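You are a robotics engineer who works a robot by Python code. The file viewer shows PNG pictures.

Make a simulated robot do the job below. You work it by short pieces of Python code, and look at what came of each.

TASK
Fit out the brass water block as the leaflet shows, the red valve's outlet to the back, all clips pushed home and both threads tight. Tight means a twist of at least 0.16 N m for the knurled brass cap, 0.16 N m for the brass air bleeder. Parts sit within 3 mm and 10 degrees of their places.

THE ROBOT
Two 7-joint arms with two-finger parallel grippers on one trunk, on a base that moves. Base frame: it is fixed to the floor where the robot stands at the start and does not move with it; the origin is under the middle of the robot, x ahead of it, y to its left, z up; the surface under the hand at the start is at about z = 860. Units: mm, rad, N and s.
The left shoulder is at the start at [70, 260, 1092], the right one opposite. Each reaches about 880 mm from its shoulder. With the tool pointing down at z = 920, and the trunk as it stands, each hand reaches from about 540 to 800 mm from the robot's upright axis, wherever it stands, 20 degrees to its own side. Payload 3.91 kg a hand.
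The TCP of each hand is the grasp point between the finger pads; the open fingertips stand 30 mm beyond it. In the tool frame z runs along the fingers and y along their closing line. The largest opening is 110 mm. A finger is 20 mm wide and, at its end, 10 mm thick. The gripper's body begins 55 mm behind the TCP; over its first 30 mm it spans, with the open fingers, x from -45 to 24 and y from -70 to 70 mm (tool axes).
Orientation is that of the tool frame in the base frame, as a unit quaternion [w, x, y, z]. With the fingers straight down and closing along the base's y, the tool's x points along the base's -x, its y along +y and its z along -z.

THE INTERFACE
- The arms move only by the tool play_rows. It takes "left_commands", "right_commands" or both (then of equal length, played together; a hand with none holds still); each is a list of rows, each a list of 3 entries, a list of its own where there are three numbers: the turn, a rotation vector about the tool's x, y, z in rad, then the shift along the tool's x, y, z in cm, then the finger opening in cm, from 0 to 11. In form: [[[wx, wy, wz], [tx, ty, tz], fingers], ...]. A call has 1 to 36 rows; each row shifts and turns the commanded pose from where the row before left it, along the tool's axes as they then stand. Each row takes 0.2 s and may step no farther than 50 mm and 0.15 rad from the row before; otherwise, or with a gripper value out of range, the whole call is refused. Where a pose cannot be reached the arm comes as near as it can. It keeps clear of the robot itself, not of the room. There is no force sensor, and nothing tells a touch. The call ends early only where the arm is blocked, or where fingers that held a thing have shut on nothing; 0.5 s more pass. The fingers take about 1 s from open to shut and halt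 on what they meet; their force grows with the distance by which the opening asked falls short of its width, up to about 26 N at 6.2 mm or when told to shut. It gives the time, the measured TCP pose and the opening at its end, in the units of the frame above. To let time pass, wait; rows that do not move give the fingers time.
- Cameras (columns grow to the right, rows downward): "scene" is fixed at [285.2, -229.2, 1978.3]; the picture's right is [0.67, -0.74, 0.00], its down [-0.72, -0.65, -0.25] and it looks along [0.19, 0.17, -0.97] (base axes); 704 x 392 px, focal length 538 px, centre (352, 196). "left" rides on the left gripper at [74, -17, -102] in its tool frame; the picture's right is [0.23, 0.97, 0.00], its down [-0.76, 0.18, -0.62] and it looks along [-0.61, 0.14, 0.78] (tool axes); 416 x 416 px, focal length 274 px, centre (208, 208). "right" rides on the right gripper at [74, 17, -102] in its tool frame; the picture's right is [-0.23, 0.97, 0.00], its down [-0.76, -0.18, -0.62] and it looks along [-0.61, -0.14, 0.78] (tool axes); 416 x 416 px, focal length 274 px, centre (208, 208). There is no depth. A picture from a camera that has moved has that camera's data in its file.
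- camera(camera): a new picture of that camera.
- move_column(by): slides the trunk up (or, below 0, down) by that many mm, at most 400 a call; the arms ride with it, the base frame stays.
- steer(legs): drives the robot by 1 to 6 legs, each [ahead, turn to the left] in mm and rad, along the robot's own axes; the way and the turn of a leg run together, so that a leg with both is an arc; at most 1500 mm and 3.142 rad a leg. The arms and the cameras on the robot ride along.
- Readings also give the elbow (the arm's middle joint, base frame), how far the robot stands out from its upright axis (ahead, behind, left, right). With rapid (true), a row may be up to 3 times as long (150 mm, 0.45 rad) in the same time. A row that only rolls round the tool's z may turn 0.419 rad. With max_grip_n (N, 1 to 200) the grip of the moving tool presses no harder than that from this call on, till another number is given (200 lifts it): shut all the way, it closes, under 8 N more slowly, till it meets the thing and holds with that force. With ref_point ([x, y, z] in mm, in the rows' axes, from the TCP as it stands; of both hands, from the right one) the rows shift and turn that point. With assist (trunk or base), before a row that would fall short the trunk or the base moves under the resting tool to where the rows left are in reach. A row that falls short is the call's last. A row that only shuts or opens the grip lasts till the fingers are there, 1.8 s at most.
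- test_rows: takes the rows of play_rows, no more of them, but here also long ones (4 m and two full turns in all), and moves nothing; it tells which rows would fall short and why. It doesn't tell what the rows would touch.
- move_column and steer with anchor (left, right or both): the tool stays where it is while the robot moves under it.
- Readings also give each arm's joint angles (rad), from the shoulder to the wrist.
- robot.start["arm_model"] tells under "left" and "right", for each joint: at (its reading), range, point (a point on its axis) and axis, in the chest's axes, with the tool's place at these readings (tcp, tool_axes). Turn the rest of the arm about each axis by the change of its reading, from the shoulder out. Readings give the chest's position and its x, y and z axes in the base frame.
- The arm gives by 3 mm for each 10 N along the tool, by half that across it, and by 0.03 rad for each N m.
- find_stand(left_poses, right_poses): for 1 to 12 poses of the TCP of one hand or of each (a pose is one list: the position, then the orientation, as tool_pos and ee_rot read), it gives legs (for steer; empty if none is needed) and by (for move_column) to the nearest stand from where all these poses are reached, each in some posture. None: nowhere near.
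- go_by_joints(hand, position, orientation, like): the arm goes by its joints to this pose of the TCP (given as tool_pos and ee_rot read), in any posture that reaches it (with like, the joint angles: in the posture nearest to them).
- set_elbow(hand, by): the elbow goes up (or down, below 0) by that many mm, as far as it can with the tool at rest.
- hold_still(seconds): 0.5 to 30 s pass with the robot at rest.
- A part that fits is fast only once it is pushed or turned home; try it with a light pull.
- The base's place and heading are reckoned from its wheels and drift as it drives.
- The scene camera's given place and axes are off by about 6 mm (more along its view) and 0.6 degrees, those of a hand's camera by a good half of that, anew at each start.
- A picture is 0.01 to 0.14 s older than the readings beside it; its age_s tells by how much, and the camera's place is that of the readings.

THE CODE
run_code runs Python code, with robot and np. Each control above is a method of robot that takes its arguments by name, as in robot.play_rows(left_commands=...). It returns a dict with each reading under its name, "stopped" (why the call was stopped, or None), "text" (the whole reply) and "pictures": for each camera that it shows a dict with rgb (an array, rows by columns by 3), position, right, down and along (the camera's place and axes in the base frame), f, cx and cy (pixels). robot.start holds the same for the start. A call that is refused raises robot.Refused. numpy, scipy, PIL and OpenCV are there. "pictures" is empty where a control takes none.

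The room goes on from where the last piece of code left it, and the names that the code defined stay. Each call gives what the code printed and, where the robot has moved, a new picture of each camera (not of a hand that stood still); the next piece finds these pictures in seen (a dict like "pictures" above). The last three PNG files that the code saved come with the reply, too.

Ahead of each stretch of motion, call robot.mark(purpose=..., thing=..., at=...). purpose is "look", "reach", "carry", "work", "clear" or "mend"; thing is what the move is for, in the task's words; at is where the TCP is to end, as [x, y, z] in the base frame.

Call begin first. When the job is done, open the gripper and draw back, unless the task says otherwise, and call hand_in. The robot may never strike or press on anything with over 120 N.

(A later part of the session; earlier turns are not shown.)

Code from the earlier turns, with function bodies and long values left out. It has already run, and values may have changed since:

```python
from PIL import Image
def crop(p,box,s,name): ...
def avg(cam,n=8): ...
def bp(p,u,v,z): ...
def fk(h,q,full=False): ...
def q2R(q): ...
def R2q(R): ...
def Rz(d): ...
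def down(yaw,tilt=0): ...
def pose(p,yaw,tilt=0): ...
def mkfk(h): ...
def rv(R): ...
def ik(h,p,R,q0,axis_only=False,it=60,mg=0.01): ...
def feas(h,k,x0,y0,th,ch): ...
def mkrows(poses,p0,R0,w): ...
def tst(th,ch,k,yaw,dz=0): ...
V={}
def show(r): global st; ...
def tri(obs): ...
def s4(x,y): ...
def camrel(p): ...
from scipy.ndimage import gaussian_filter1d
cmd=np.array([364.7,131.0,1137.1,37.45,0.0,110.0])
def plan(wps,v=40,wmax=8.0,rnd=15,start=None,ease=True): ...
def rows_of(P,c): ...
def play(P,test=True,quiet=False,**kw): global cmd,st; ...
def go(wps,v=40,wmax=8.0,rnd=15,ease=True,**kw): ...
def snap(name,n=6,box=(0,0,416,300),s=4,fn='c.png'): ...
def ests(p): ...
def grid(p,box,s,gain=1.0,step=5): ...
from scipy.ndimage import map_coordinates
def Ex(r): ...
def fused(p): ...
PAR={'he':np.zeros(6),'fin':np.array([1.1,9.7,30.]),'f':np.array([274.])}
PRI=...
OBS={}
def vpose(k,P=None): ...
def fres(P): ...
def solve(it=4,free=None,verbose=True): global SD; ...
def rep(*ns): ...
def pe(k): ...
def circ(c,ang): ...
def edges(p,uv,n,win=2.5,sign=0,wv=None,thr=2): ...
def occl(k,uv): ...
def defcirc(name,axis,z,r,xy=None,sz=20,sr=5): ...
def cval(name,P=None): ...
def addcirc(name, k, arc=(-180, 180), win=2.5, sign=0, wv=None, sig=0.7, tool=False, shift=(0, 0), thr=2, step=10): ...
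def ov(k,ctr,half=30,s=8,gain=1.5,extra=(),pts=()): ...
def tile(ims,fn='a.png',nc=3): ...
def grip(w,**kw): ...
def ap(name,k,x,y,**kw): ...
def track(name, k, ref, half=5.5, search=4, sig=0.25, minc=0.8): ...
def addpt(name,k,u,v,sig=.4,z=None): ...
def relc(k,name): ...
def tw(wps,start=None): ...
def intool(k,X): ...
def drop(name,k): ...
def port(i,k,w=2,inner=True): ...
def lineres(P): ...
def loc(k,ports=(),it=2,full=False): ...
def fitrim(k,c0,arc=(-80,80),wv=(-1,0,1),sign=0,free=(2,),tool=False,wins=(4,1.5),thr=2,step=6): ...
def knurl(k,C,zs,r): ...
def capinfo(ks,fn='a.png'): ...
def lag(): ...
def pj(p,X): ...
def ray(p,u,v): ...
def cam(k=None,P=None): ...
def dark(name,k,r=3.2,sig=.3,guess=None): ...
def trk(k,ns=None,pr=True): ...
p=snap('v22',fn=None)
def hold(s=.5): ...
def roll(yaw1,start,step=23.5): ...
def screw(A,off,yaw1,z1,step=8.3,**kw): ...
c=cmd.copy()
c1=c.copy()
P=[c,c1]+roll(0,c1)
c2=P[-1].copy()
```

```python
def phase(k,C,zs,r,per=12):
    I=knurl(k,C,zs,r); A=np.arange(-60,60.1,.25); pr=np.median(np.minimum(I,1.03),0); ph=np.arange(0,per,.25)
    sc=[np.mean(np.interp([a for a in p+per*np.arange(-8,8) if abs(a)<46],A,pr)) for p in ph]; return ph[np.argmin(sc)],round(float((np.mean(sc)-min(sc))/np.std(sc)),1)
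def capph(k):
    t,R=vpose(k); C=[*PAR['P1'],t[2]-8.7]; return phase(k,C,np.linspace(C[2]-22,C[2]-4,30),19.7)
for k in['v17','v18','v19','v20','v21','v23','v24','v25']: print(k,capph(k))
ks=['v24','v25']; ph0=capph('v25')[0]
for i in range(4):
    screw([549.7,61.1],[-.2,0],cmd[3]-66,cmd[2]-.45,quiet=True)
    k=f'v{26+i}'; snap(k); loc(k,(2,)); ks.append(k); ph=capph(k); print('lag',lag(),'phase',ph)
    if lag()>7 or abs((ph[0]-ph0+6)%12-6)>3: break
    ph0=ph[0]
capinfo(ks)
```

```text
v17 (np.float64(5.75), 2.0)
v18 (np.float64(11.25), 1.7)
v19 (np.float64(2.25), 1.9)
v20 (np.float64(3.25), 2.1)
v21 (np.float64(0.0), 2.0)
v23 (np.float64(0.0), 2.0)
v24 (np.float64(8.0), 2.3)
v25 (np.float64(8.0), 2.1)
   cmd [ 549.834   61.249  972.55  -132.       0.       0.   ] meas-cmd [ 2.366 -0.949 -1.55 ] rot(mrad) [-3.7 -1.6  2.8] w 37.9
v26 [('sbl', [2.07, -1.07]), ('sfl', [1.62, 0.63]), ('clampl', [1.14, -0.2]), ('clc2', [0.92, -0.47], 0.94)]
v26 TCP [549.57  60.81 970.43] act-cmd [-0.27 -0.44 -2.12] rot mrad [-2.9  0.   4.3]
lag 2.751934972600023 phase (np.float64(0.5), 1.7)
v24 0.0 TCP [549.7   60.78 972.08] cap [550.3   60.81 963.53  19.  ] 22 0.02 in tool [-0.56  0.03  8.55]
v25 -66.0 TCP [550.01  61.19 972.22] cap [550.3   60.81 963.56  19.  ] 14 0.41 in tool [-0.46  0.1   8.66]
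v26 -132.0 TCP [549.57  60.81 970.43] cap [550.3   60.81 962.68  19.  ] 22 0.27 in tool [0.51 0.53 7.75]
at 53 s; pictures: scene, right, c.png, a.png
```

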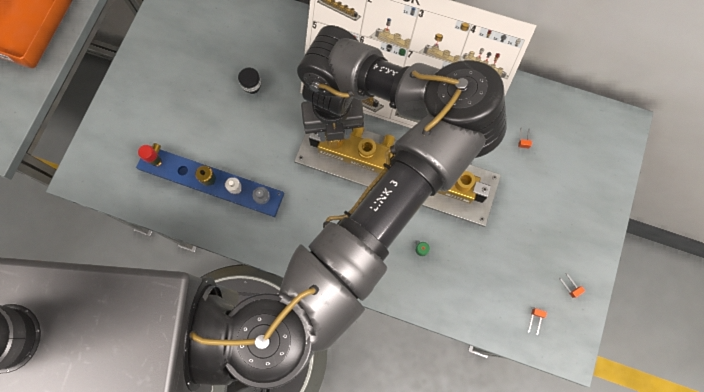

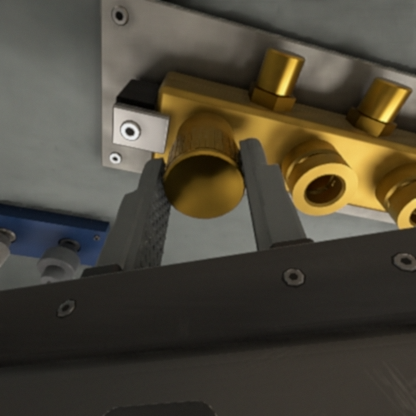

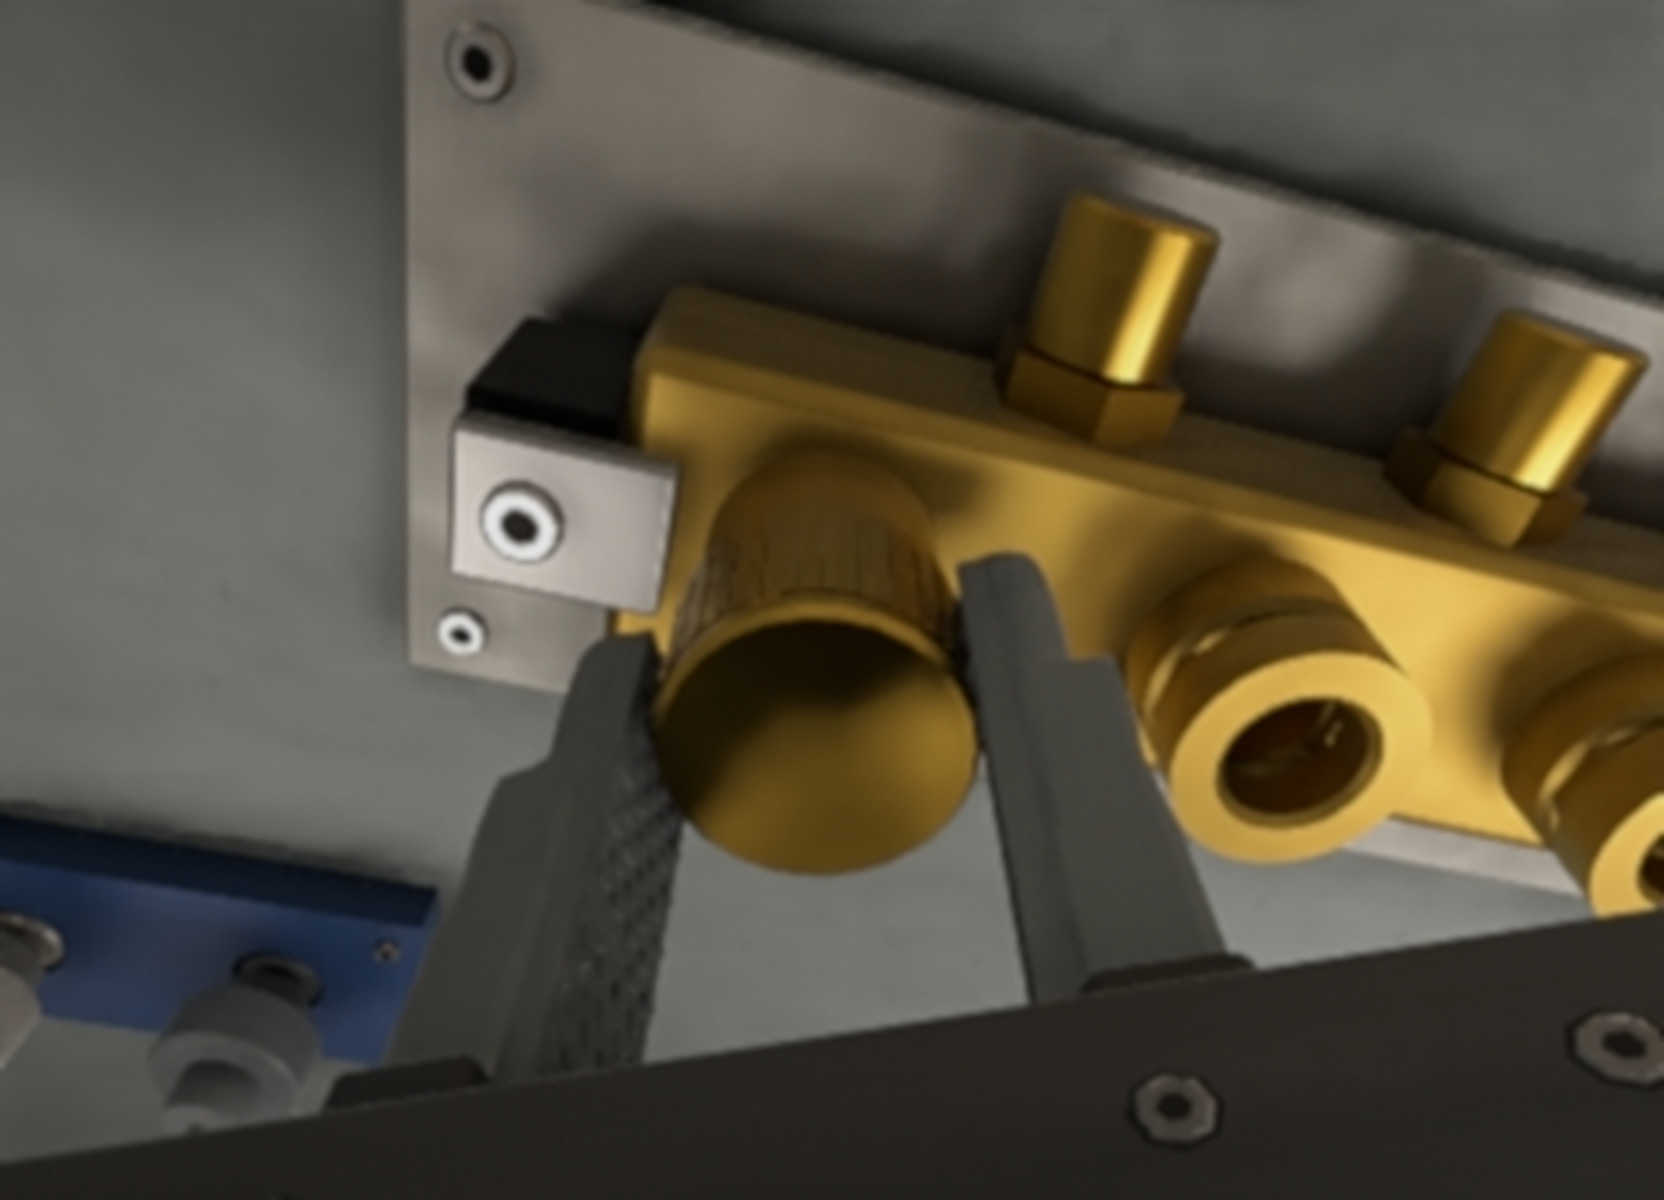

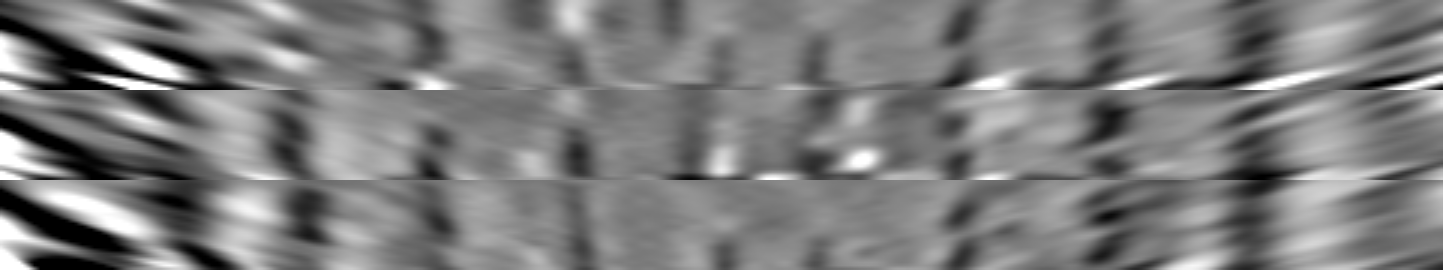

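```python
def vpose(k,P=None):
    P=P or PAR
    if 'fz' not in V[k]: V[k]['fz']=fused(V[k])
    if k not in PAR: PAR[k]=np.zeros(6); PRI[k]=(np.zeros(6),np.array([.7,.7,.7,1.5,1.5,2.]))
    t,R=V[k]['fz']; d=P[k]; return t+d[:3],Ex(d[3:]/1000)@R
for k in V:
    if k in PRI: PRI[k]=(np.zeros(6),np.array([.7,.7,.7,1.5,1.5,20. if k in('v18','v19','v20','v21','v22') else 2.]))
ap('trayscrew','v26',386,951,sig=.6)
solve(3); trk('v26'); port(2,'v26',2); port(3,'v26',2); solve(2)
rep('he','f','P1','P2','P3','P4','pout','v24','v25','v26')
def prof(k,C,zs,r):
    c=cam(); a0=np.degrees(np.arctan2(c['position'][1]-C[1],c['position'][0]-C[0])); A=np.arange(-56,56.1,.25)
    uv=np.array([pj(c,circ([C[0],C[1],z,r],a0+A)) for z in zs]); I=map_coordinates(V[k]['f32'].mean(2),[uv[...,1]-.5,uv[...,0]-.5],order=3); I=I/gaussian_filter1d(I,16,axis=1); return I
def slip(a,b,C=(-.3,0),zs=np.linspace(13,30,30),r=19.7):
    pa,pb=[np.median(np.minimum(prof(k,C,zs,r),1.02),0) for k in(a,b)]; S=range(-24,25); sc=[np.corrcoef(pa[40:-40],np.roll(pb,s)[40:-40])[0,1] for s in S]
    return S[int(np.argmax(sc))]*.25,round(float(max(sc)),2)
for a,b in[('v17','v18'),('v18','v19'),('v19','v20'),('v20','v21'),('v24','v25'),('v25','v26')]: print(a,b,slip(a,b))
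for i in range(3):
    screw([549.7,61.1],[-.2,0],cmd[3]-66,cmd[2]-.45,quiet=True)
    k=f'v{27+i}'; snap(k); loc(k,(2,),it=4); s=slip(ks[-1],k); ks.append(k); print('lag',lag(),'slip',s)
    if lag()>7 or abs(s[0])>2.5: break
capinfo(ks)
```

```text
worst [(('sbl', 'v26'), 2.95), (('trayscrew', 'v26'), 2.69), (('trayscrew', 'v6'), 1.14), (('p1in', 'v6'), 1.03), (('clc2', 'v25'), 0.99)]
v26 [('sbl', [0.42, -0.53]), ('sfl', [0.07, 0.23]), ('clampl', [-0.02, 0.06]), ('clc2', [-0.2, -0.16], 0.94)]
worst [(('sbl', 'v26'), 2.33), (('trayscrew', 'v26'), 2.3), (('trayscrew', 'v6'), 1.29), (('p1in', 'v6'), 1.03), (('sbl', 'v1'), 0.93)]
he [-2.86  1.49  3.44  2.34 -1.19  0.3 ] +- [0.4  0.21 0.7  0.94 1.57 1.21]
f [273.98  -0.23] +- [0.83 0.24]
P1 [550.25  60.6 ] +- [0.24 0.22]
P2 [576.93  -4.13] +- [0.24 0.23]
P3 [603.68 -68.78] +- [0.3  0.28]
P4 [ 630.44 -133.43] +- [0.39 0.35]
pout [942.4  18.1] +- [0.62 0.04]
v24 [-0.26 -0.16 -0.21  0.29  0.23 -0.37] +- [0.23 0.22 0.26 1.22 1.41 1.18]
v25 [ 0.05  0.28 -0.23 -0.45 -0.13  1.71] +- [0.22 0.27 0.29 1.44 1.39 1.41]
v26 [-0.05  0.18  0.03  0.55  1.78  6.79] +- [0.32 0.24 0.25 1.36 1.35 1.43]
v17 v18 (2.25, 0.44)
v18 v19 (2.25, 0.5)
v19 v20 (1.75, 0.66)
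v20 v21 (0.25, 0.51)
v24 v25 (0.0, 0.46)
v25 v26 (0.0, 0.66)
   cmd [ 549.89    61.038  972.1   -198.       0.       0.   ] meas-cmd [ 2.41  -1.238 -1.4  ] rot(mrad) [-4.3 -1.3  1. ] w 37.9
v27 [('sbl', [0.25, 0.04]), ('clc1', 'fail', 0.12)]
v27 TCP [550.66  60.74 970.75] act-cmd [ 0.77 -0.29 -1.35] rot mrad [-3.5 -2.3  1. ]
lag 0.9555098031982754 slip (0.0, 0.66)
   cmd [ 549.721   60.901  971.65  -264.       0.       0.   ] meas-cmd [ 0.979 -0.101 -0.85 ] rot(mrad) [-1.2 -4.3 -2.8] w 37.9
v28 [('sfl', [0.11, 1.65]), ('clc2', 'fail', 0.34)]
v28 TCP [550.04  59.81 970.95] act-cmd [ 0.32 -1.09 -0.7 ] rot mrad [-2.8 -3.3  0.6]
lag -2.8249997341185167 slip (0.25, 0.59)
   cmd [ 549.527   61.     971.2   -330.       0.       0.   ] meas-cmd [ 0.773  0.    -0.8  ] rot(mrad) [-1.4 -2.4 -6. ] w 37.9
v29 [('sfl', [0.46, 0.86]), ('clampl', [0.41, 0.82])]
v29 TCP [549.81  60.36 970.27] act-cmd [ 0.29 -0.64 -0.93] rot mrad [-4.1 -0.7  1.8]
lag -6.000140421886169 slip (0.25, 0.42)
v24 0.0 TCP [549.6   60.44 972.1 ] cap [550.25  60.6  963.49  19.  ] 22 0.13 in tool [-0.61  0.15  8.61]
v25 -66.0 TCP [550.06  61.13 972.39] cap [550.25  60.6  963.76  19.  ] 13 0.29 in tool [-0.54 -0.05  8.63]
v26 -132.0 TCP [550.82  60.73 971.3 ] cap [550.25  60.6  962.4   19.  ] 21 0.23 in tool [-0.45 -0.35  8.9 ]
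v27 -198.0 TCP [550.66  60.74 970.75] cap [550.25  60.6  962.94  19.  ] 22 0.34 in tool [-0.37  0.24  7.81]
v28 -264.0 TCP [550.04  59.81 970.95] cap [550.25  60.6  961.9   19.  ] 21 0.01 in tool [-0.79 -0.27  9.05]
v29 -330.0 TCP [549.81  60.36 970.27] cap [550.25  60.6  961.63  19.  ] 21 0.27 in tool [-0.51  0.02  8.64]
at 59 s; pictures: scene, right, c.png, a.png
```

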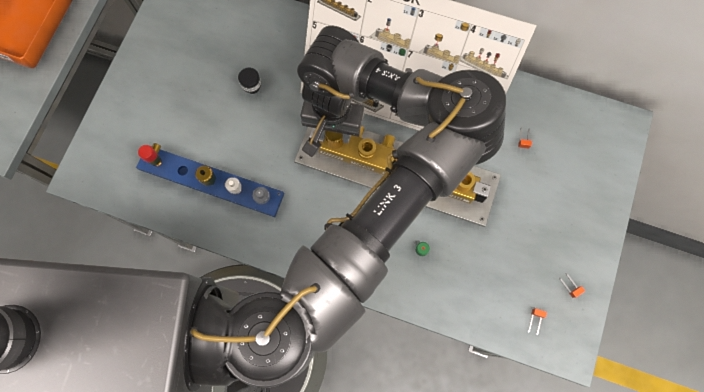

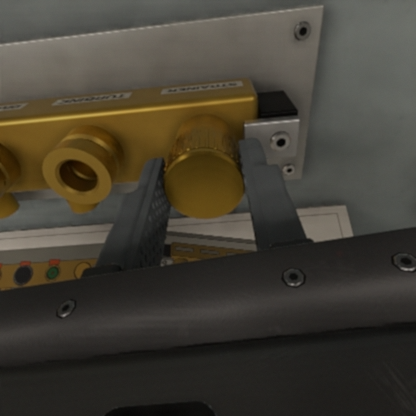

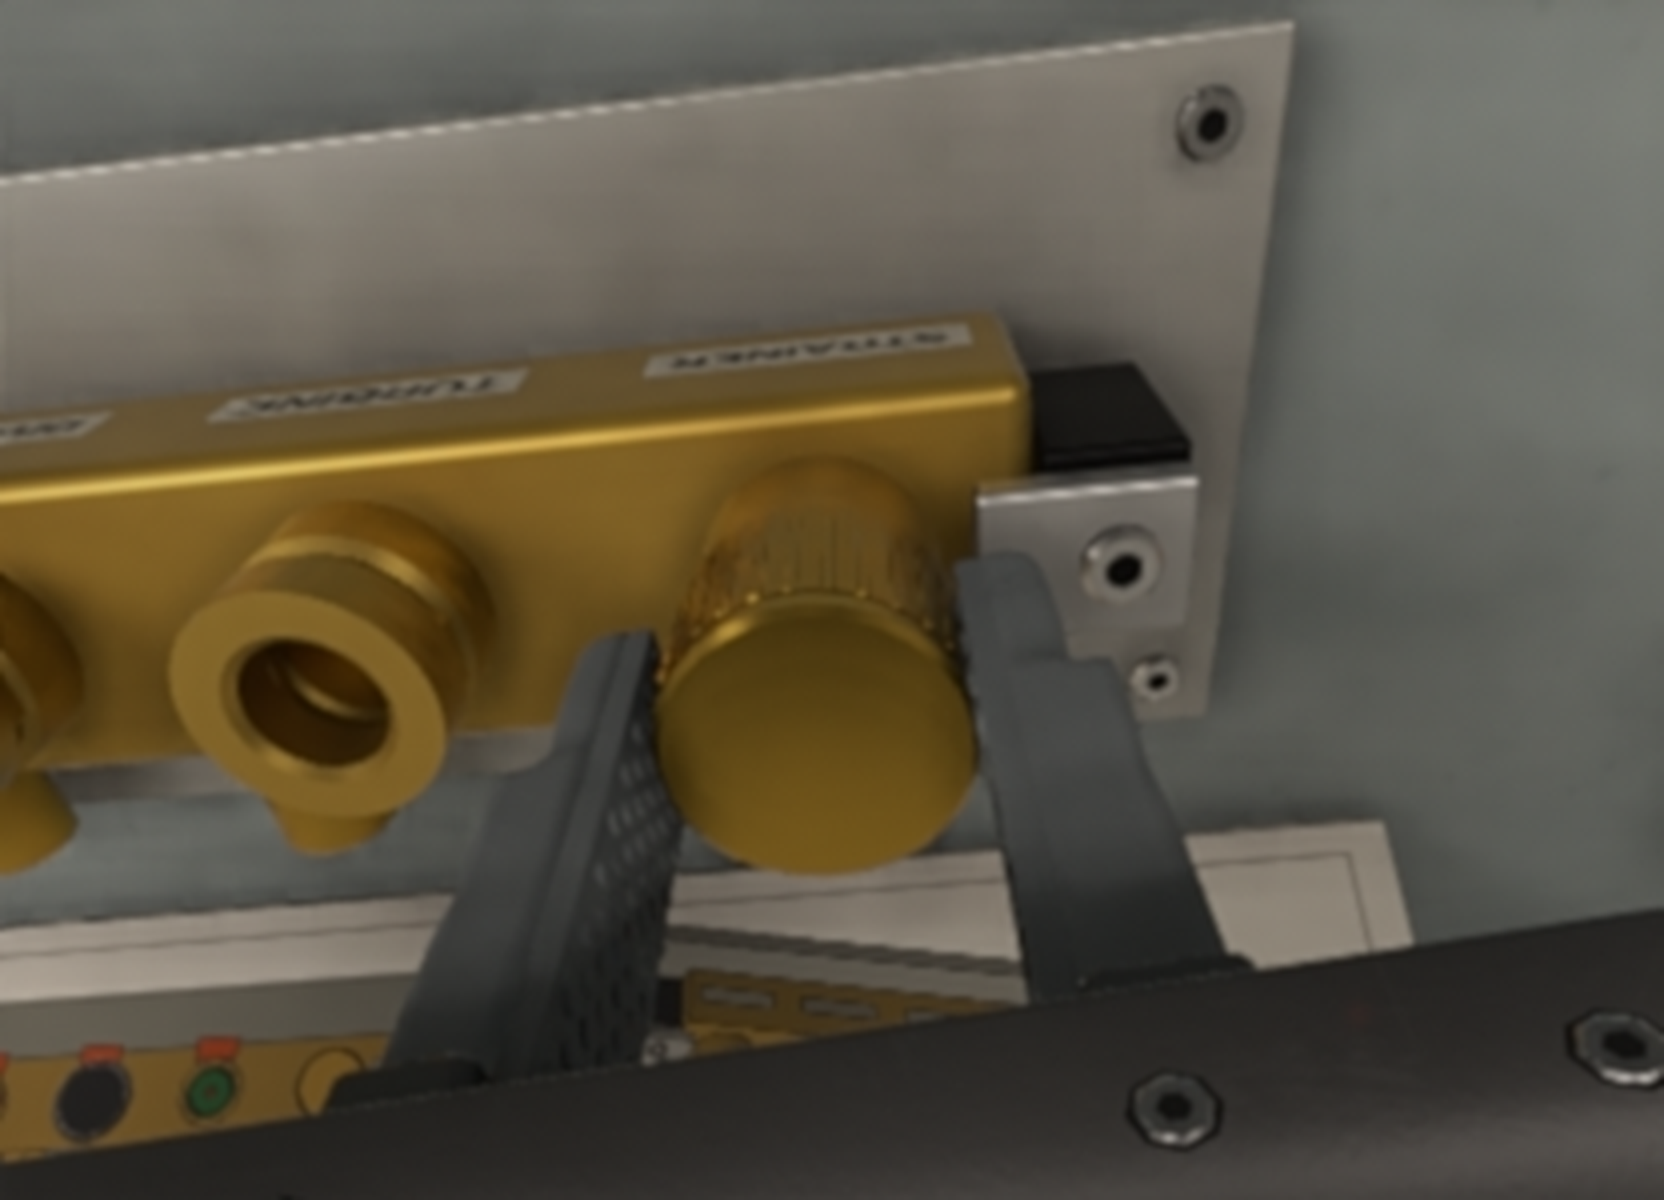

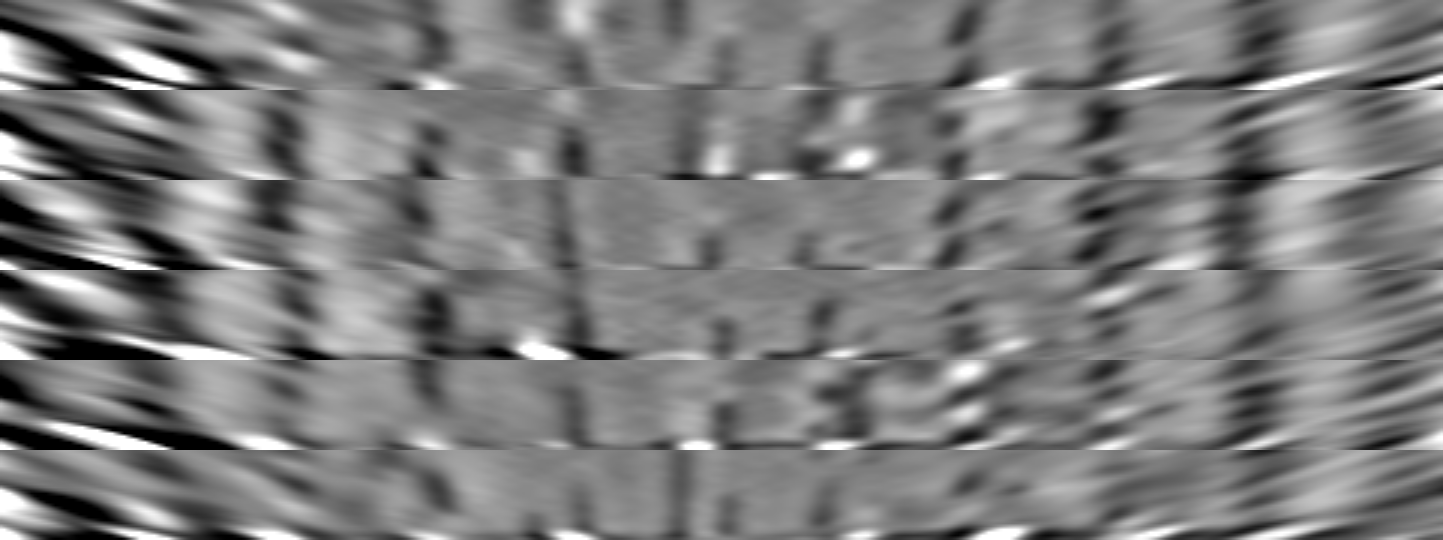

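```python
c=cmd.copy(); c[5]=50; c1=c.copy(); c1[:3]=[549.7,61.1,971.8]
P=[c,c1]+roll(0,c1); c2=P[-1].copy(); c2[5]=0
play(P+[c2],max_grip_n=18)
snap('w0',fn=None); loc('w0',(2,3),it=4); ks=['w0']
for i in range(6):
    screw([549.7,61.1],[-.2,0],cmd[3]-54,cmd[2]-.32,quiet=True)
    k=f'w{1+i}'; snap(k); loc(k,(2,),it=4); s=slip(ks[-1],k); ks.append(k); print('lag',lag(),'slip',s)
    if lag()>7 or abs(s[0])>2.5: break
capinfo(ks)
```

```text
t 64.2 stopped None pos [550.4, 60.2, 967.2] yaw 0.23 z [ 0.    -0.002 -1.   ] w 37.7
   q [1.749, 0.644, -2.206, 1.934, -1.028, -0.045, -2.829] chest [0.8, 1.7, 1319.1] base [-1.7, -0.2, 0.656]
   cmd [549.7  61.1 971.8   0.    0.    0. ] meas-cmd [ 0.7 -0.9 -4.6] rot(mrad) [-2.  0.  4.] w 37.7
w0 [('sbl', [0.16, 0.27]), ('clampl', [0.13, 0.17]), ('clc1', [0.2, 0.01], 0.96)]
w0 TCP [549.95  60.4  968.39] act-cmd [ 0.25 -0.7  -3.41] rot mrad [-0.6 -0.3  3.3]
   cmd [549.582  61.262 971.48  -54.      0.      0.   ] meas-cmd [ 0.918 -0.862 -4.58 ] rot(mrad) [ 0.   0.  -1.8] w 37.7
w1 [('sbl', [0.17, -0.1]), ('sfl', [0.13, 0.06]), ('clampl', [0.03, 0.02]), ('clc1', 'fail', 0.69), ('clc2', [0.18, 0.51], 0.97)]
w1 TCP [550.06  60.92 968.63] act-cmd [ 0.47 -0.35 -2.85] rot mrad [-0.4 -0.   0.4]
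lag -1.8040496708160776 slip (0.25, 0.64)
   cmd [ 549.762   61.29   971.16  -108.       0.       0.   ] meas-cmd [ 1.038 -0.19  -2.36 ] rot(mrad) [ 1.2 -1.6 -2.4] w 37.7
w2 [('sfl', [-0.2, 0.17]), ('clampl', [-0.45, 0.6]), ('clc1', [-0.45, 0.9], 0.87), ('clc2', [-0.4, 0.67], 0.93)]
w2 TCP [550.79  60.76 968.04] act-cmd [ 1.02 -0.53 -3.12] rot mrad [ 0.7 -1.2 -2.7]
lag -2.425345961498562 slip (-0.75, 0.15)
   cmd [ 549.89    61.162  970.84  -162.       0.       0.   ] meas-cmd [ 1.11  -0.162 -2.34 ] rot(mrad) [-0.6  4.   5.3] w 37.7
w3 [('sbl', [-0.84, 0.61]), ('clc2', [-1.07, 0.17], 0.95)]
w3 TCP [550.58  60.51 967.6 ] act-cmd [ 0.69 -0.65 -3.24] rot mrad [-0.7  3.1  2.7]
lag 5.284710915014267 slip (1.0, -0.04)
   cmd [ 549.862   60.982  970.52  -216.       0.       0.   ] meas-cmd [ 0.538 -0.882 -2.82 ] rot(mrad) [2.5 1.3 4.4] w 37.7
w4 [('clc1', 'fail', -0.03)]
w4 TCP [550.55  60.72 967.73] act-cmd [ 0.69 -0.27 -2.79] rot mrad [1.7 2.  4.9]
lag 4.418435406462838 slip (-0.25, 0.59)
   cmd [ 549.7   60.9  970.2 -270.     0.     0. ] meas-cmd [ 0.5 -0.9 -2.7] rot(mrad) [2.8 0.  2.8] w 37.7
w5 [('sfl', [-0.23, 1.82]), ('clc2', 'fail', 0.34)]
w5 TCP [550.12  60.06 967.64] act-cmd [ 0.42 -0.84 -2.56] rot mrad [0.3 1.  5.1]
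lag 2.8288505410664864 slip (0.0, 0.59)
   cmd [ 549.538   60.982  969.88  -324.       0.       0.   ] meas-cmd [ 0.662 -0.782 -2.48 ] rot(mrad) [-1.2  3.8  4.4] w 37.9
w6 [('sfl', [0.12, 1.21])]
w6 TCP [550.45  60.76 967.01] act-cmd [ 0.91 -0.22 -2.87] rot mrad [-1.6  3.8  9.2]
lag 4.426586022605288 slip (0.75, 0.76)
w0 0.0 TCP [549.95  60.4  968.39] cap [550.25  60.6  961.62  19.  ] 21 0.2 in tool [-0.29  0.21  6.77]
w1 -54.0 TCP [550.06  60.92 968.63] cap [550.25  60.6  961.92  19.  ] 19 0.14 in tool [-0.37 -0.03  6.71]
w2 -108.0 TCP [550.79  60.76 968.04] cap [550.25  60.6  961.01  19.  ] 21 0.3 in tool [-0.33 -0.47  7.03]
w3 -162.0 TCP [550.58  60.51 967.6 ] cap [550.25  60.6  961.01  19.  ] 21 0.15 in tool [-0.26 -0.19  6.59]
w4 -216.0 TCP [550.55  60.72 967.73] cap [550.25  60.6  960.92  19.  ] 21 0.08 in tool [-0.16  0.27  6.81]
w5 -270.0 TCP [550.12  60.06 967.64] cap [550.25  60.6  960.41  19.  ] 21 0.05 in tool [-0.53 -0.14  7.23]
w6 -324.0 TCP [550.45  60.76 967.01] cap [550.25  60.6  960.27  19.  ] 21 0.25 in tool [ 0.23 -0.02  6.74]
at 75 s; pictures: scene, right, c.png, a.png
```

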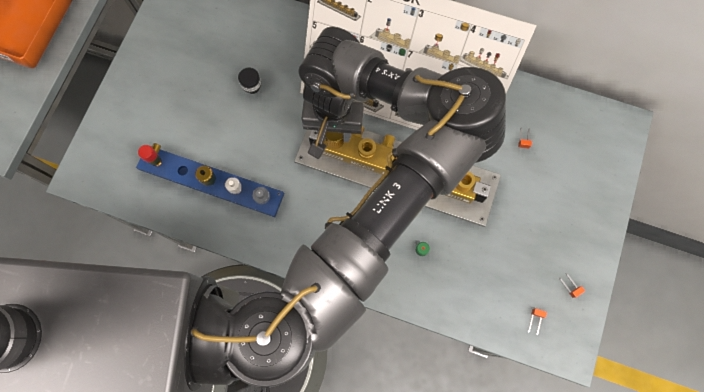

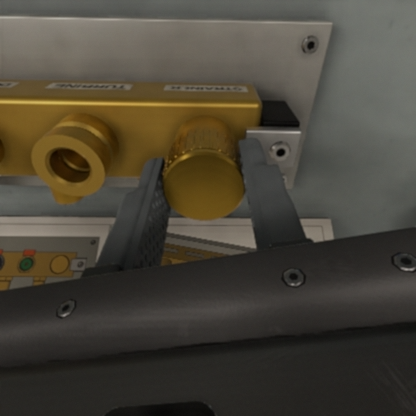

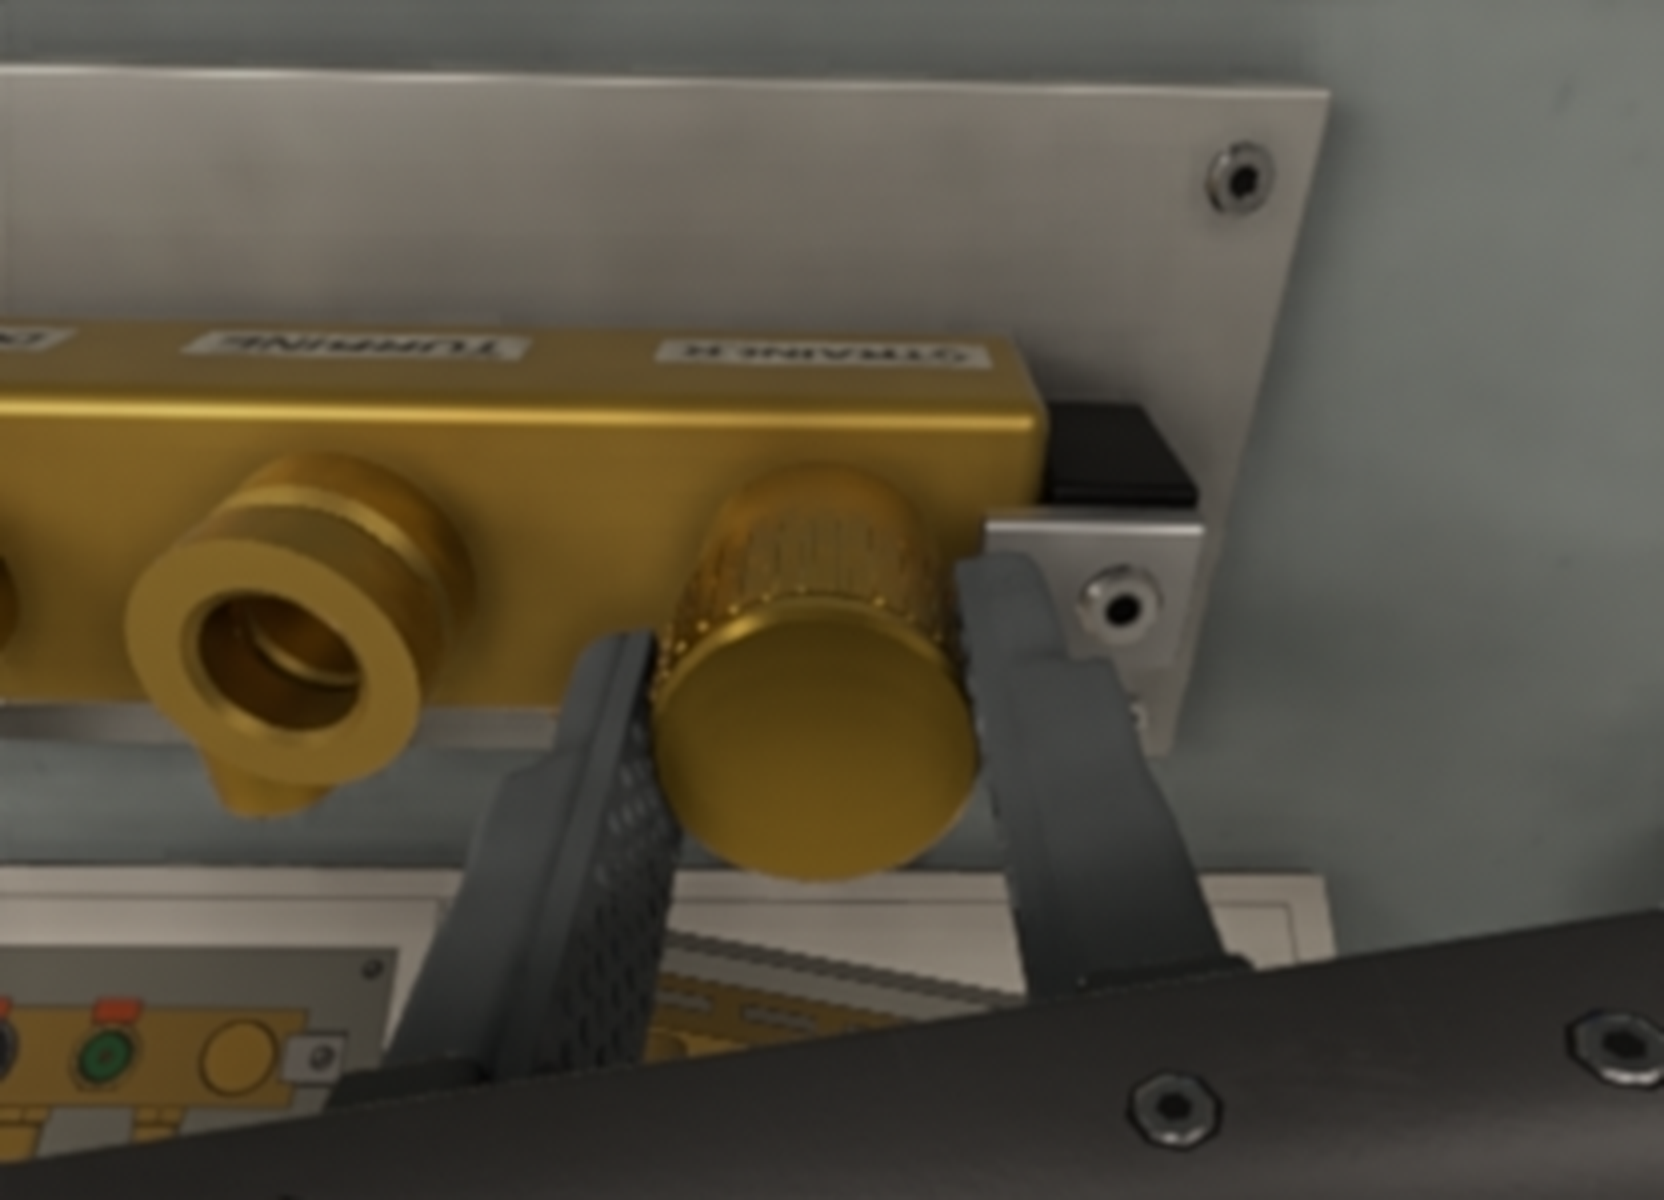

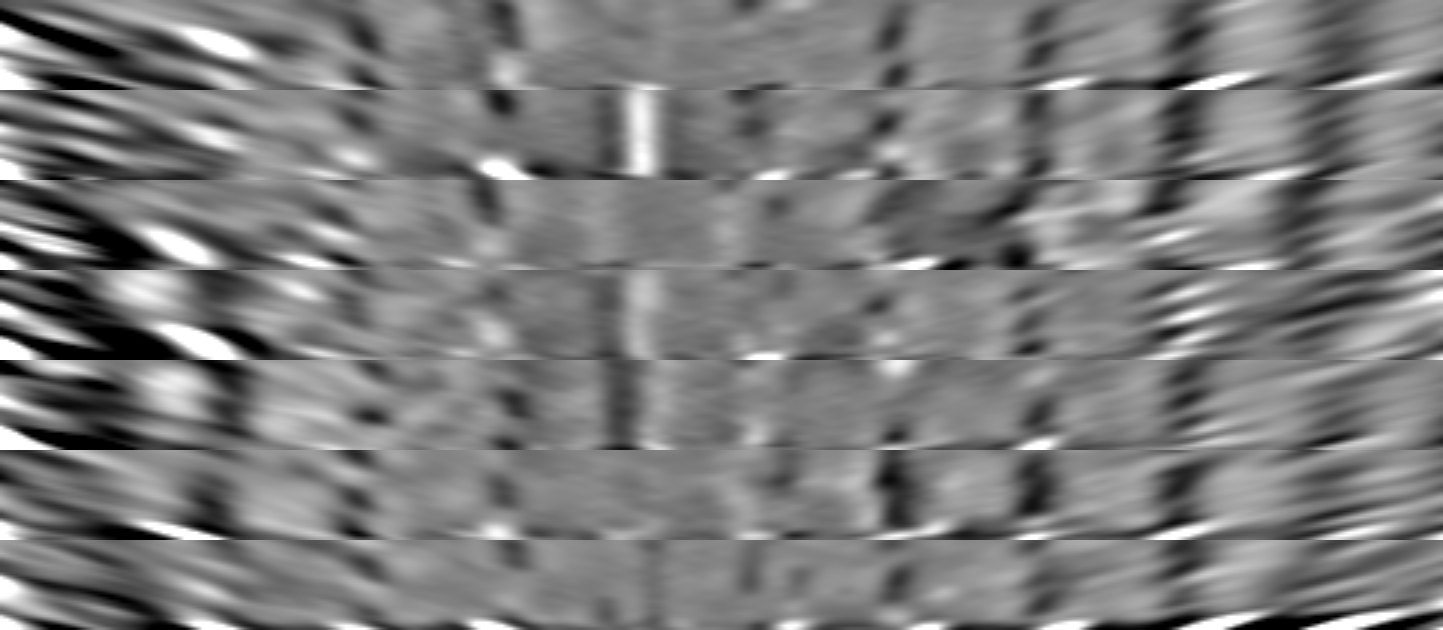

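```python
screw([549.7,61.1],[-.2,0],cmd[3]-9,cmd[2],step=4.5)
snap('w7'); loc('w7',(2,),it=4); print(lag(),slip('w6','w7'),slip('w5','w7'))
capinfo(['w5','w6','w7'])
tile([grid(V[k],(150,100,260,230),6,1.6,10) for k in('w6','w7')],'b.png')
```

```text
t 75.7 stopped None pos [550.2, 60.2, 967.3] yaw 27.54 z [-0.004 -0.001 -1.   ] w 37.9
   q [1.562, 0.717, -1.888, 1.911, -1.267, -0.11, 2.923] chest [1.6, 0.3, 1318.8] base [-1.6, -0.2, 0.656]
   cmd [ 549.522   61.009  969.88  -333.       0.       0.   ] meas-cmd [ 0.678 -0.809 -2.58 ] rot(mrad) [-0.9  3.9  9.5] w 37.9
w7 [('sfl', [0.05, 0.24]), ('clampl', [0.06, 0.28])]
w7 TCP [550.2   60.6  966.91] act-cmd [ 0.67 -0.41 -2.97] rot mrad [-2.2  4.4 14.8]
9.499655018793321 (0.0, 0.78) (1.0, 0.47)
w5 -270.0 TCP [550.12  60.06 967.64] cap [550.25  60.6  960.41  19.  ] 21 0.05 in tool [-0.53 -0.14  7.23]
w6 -324.0 TCP [550.45  60.76 967.01] cap [550.25  60.6  960.27  19.  ] 21 0.25 in tool [ 0.23 -0.02  6.74]
w7 -333.0 TCP [550.2   60.6  966.91] cap [550.25  60.6  959.84  19.  ] 21 0.27 in tool [-0.08 -0.03  7.07]
at 76 s; pictures: scene, right, c.png, a.png, b.png
```

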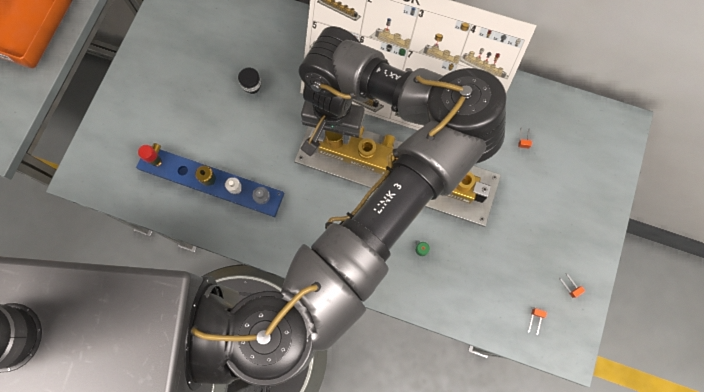

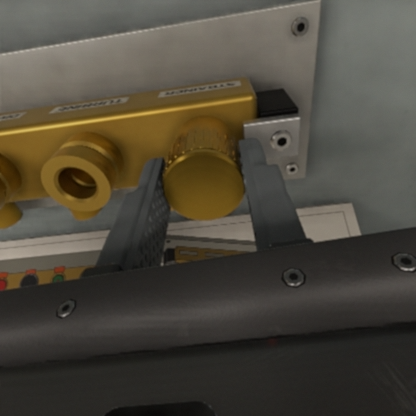

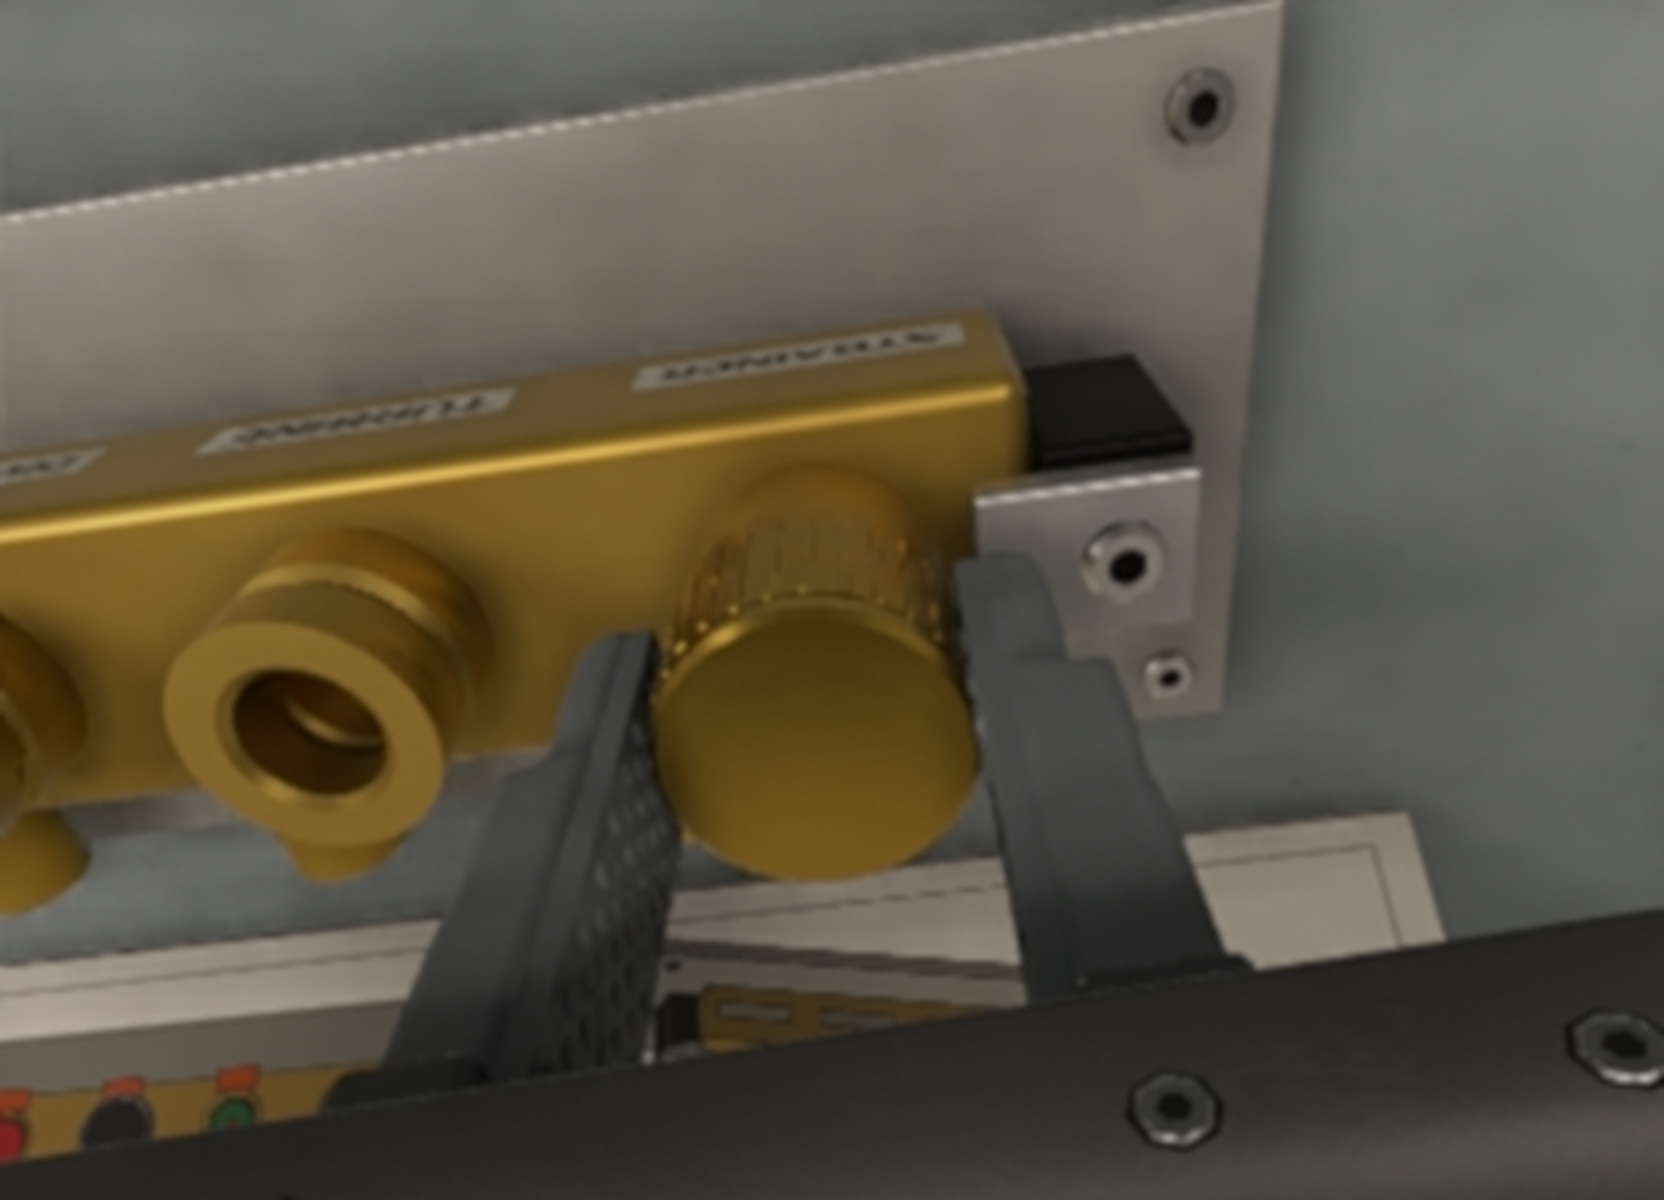

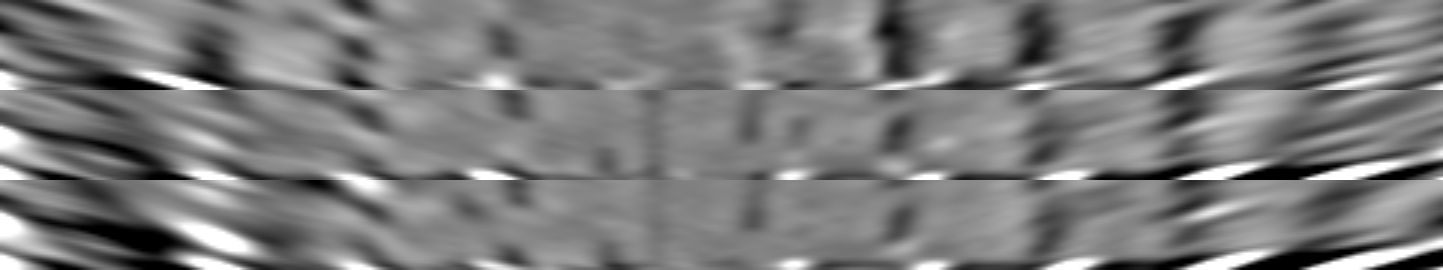

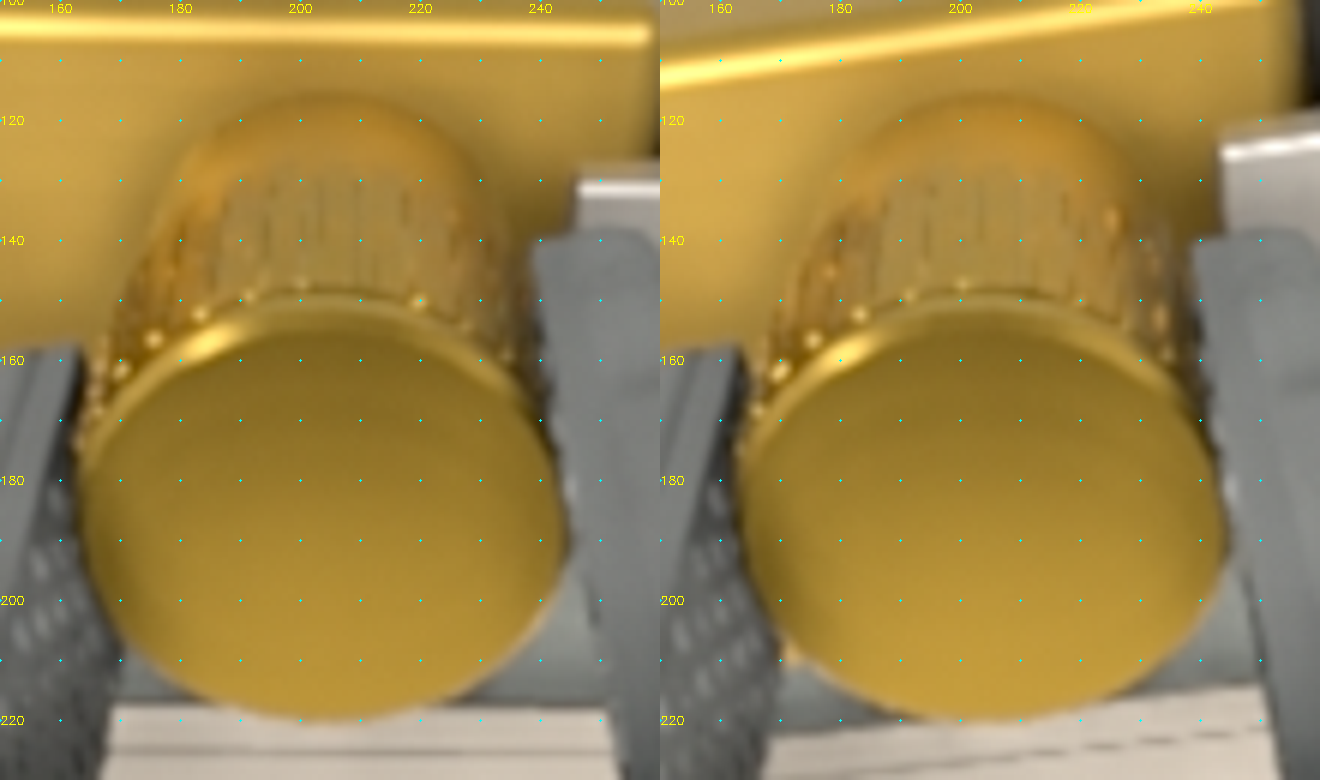

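```python
c=cmd.copy(); c[5]=50; c1=c.copy(); c1[:3]=[549.6,61.1,972.5]
P=[c,c1]+roll(0,c1); c2=P[-1].copy(); c2[5]=0
play(P+[c2],max_grip_n=18)
snap('x0',fn=None); loc('x0',(2,3),it=4); ks=['x0']; l0=lag()
for i in range(5):
    screw([549.6,61.1],[0,0],cmd[3]-18,cmd[2]-.1,step=6,quiet=True)
    k=f'x{1+i}'; snap(k); loc(k,(2,),it=4); s=slip(ks[-1],k); ks.append(k); print('lag',lag(),'slip',s)
    if lag()-l0>14 or abs(s[0])>2.5: break
capinfo(ks)
```

```text
t 81.6 stopped None pos [548.9, 60.6, 971.8] yaw 0.11 z [ 0.004  0.    -1.   ] w 38.1
   q [1.759, 0.644, -2.211, 1.943, -1.028, -0.044, -2.819] chest [1.3, -0.3, 1319.2] base [-1.6, -0.2, 0.656]
   cmd [549.6  61.1 972.5   0.    0.    0. ] meas-cmd [-0.7 -0.5 -0.7] rot(mrad) [ 0. -4.  2.] w 38.1
x0 [('sbl', [-0.14, 0.03]), ('clampl', [-0.08, 0.02]), ('clc1', [-0.03, -0.08], 0.95)]
x0 TCP [549.24  60.43 971.93] act-cmd [-0.36 -0.67 -0.57] rot mrad [-0.9 -2.7  1.5]
   cmd [549.6  61.1 972.4 -18.    0.    0. ] meas-cmd [-0.6 -0.2 -0.7] rot(mrad) [-0.3 -2.   6.9] w 38.1
x1 [('sbl', [0.22, 0.71]), ('clampl', [0.08, 0.53]), ('clc1', [0.07, 0.23], 0.93)]
x1 TCP [549.07  60.76 972.43] act-cmd [-0.53 -0.34  0.03] rot mrad [-0.6 -2.4  6.6]
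lag 6.883420605271144 slip (0.0, 0.72)
   cmd [549.6  61.1 972.3 -36.    0.    0. ] meas-cmd [ 0.8  0.3 -1. ] rot(mrad) [-1.2 -3.8  8.2] w 38.1
x2 [('sbl', [0.76, -0.04]), ('clampl', [0.5, -0.05]), ('clc1', [0.23, -0.0], 0.83), ('clc2', [0.31, 0.21], 0.95)]
x2 TCP [549.29  61.18 972.24] act-cmd [-0.31  0.08 -0.06] rot mrad [-1.6 -2.9  9.9]
lag 8.226655073938186 slip (0.0, 0.68)
   cmd [549.6  61.1 972.2 -54.    0.    0. ] meas-cmd [ 1.   0.5 -1. ] rot(mrad) [-0.9 -1.8  7.1] w 38.1
x3 [('sbl', [0.2, -0.32]), ('sfl', [-0.04, -0.05]), ('clampl', [0.06, -0.24]), ('clc1', 'fail', 0.67), ('clc2', [0.01, 0.1], 0.97)]
x3 TCP [549.63  61.44 972.18] act-cmd [ 0.03  0.34 -0.02] rot mrad [-1.7 -1.4  9. ]
lag 7.136128277121549 slip (0.0, 0.72)
   cmd [549.6  61.1 972.1 -72.    0.    0. ] meas-cmd [ 1.2  0.6 -1. ] rot(mrad) [-1.2 -1.6  6.8] w 38.1
x4 [('sfl', [-0.03, -0.37]), ('clampl', [-0.28, -0.12]), ('clc1', 'fail', 0.52), ('clc2', [0.23, 0.47], 0.96)]
x4 TCP [549.92  61.61 972.06] act-cmd [ 0.32  0.51 -0.04] rot mrad [-2.  -1.8  3.8]
lag 6.837991470369318 slip (0.25, 0.65)
   cmd [549.6  61.1 972.  -90.    0.    0. ] meas-cmd [ 0.8  0.5 -0.9] rot(mrad) [-1.4 -1.4 11.3] w 38.1
x5 [('sfl', [0.14, -0.02]), ('clampl', [-0.12, 0.12]), ('clc1', 'fail', 0.64), ('clc2', [0.41, 0.67], 0.96)]
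x5 TCP [550.34  61.13 971.69] act-cmd [ 0.74  0.03 -0.31] rot mrad [-1.3 -2.1  9.6]
lag 11.315292751285996 slip (3.5, 0.62)
x0 0.0 TCP [549.24  60.43 971.93] cap [550.25  60.6  959.75  19.  ] 22 0.14 in tool [-0.98  0.18 12.18]
x1 -18.0 TCP [549.07  60.76 972.43] cap [550.25  60.6  960.26  19.  ] 17 0.21 in tool [-1.14  0.21 12.17]
x2 -36.0 TCP [549.29  61.18 972.24] cap [550.25  60.6  960.08  19.  ] 20 0.22 in tool [-1.08  0.08 12.17]
x3 -54.0 TCP [549.63  61.44 972.18] cap [550.25  60.6  960.04  19.  ] 21 0.32 in tool [-1.02 -0.   12.14]
x4 -72.0 TCP [549.92  61.61 972.06] cap [550.25  60.6  961.76  19.  ] 11 0.47 in tool [-1.04 -0.01 10.3 ]
x5 -90.0 TCP [550.34  61.13 971.69] cap [550.25  60.6  959.94  19.  ] 13 0.24 in tool [-0.51 -0.12 11.75]
at 87 s; pictures: scene, right, c.png, a.png
```

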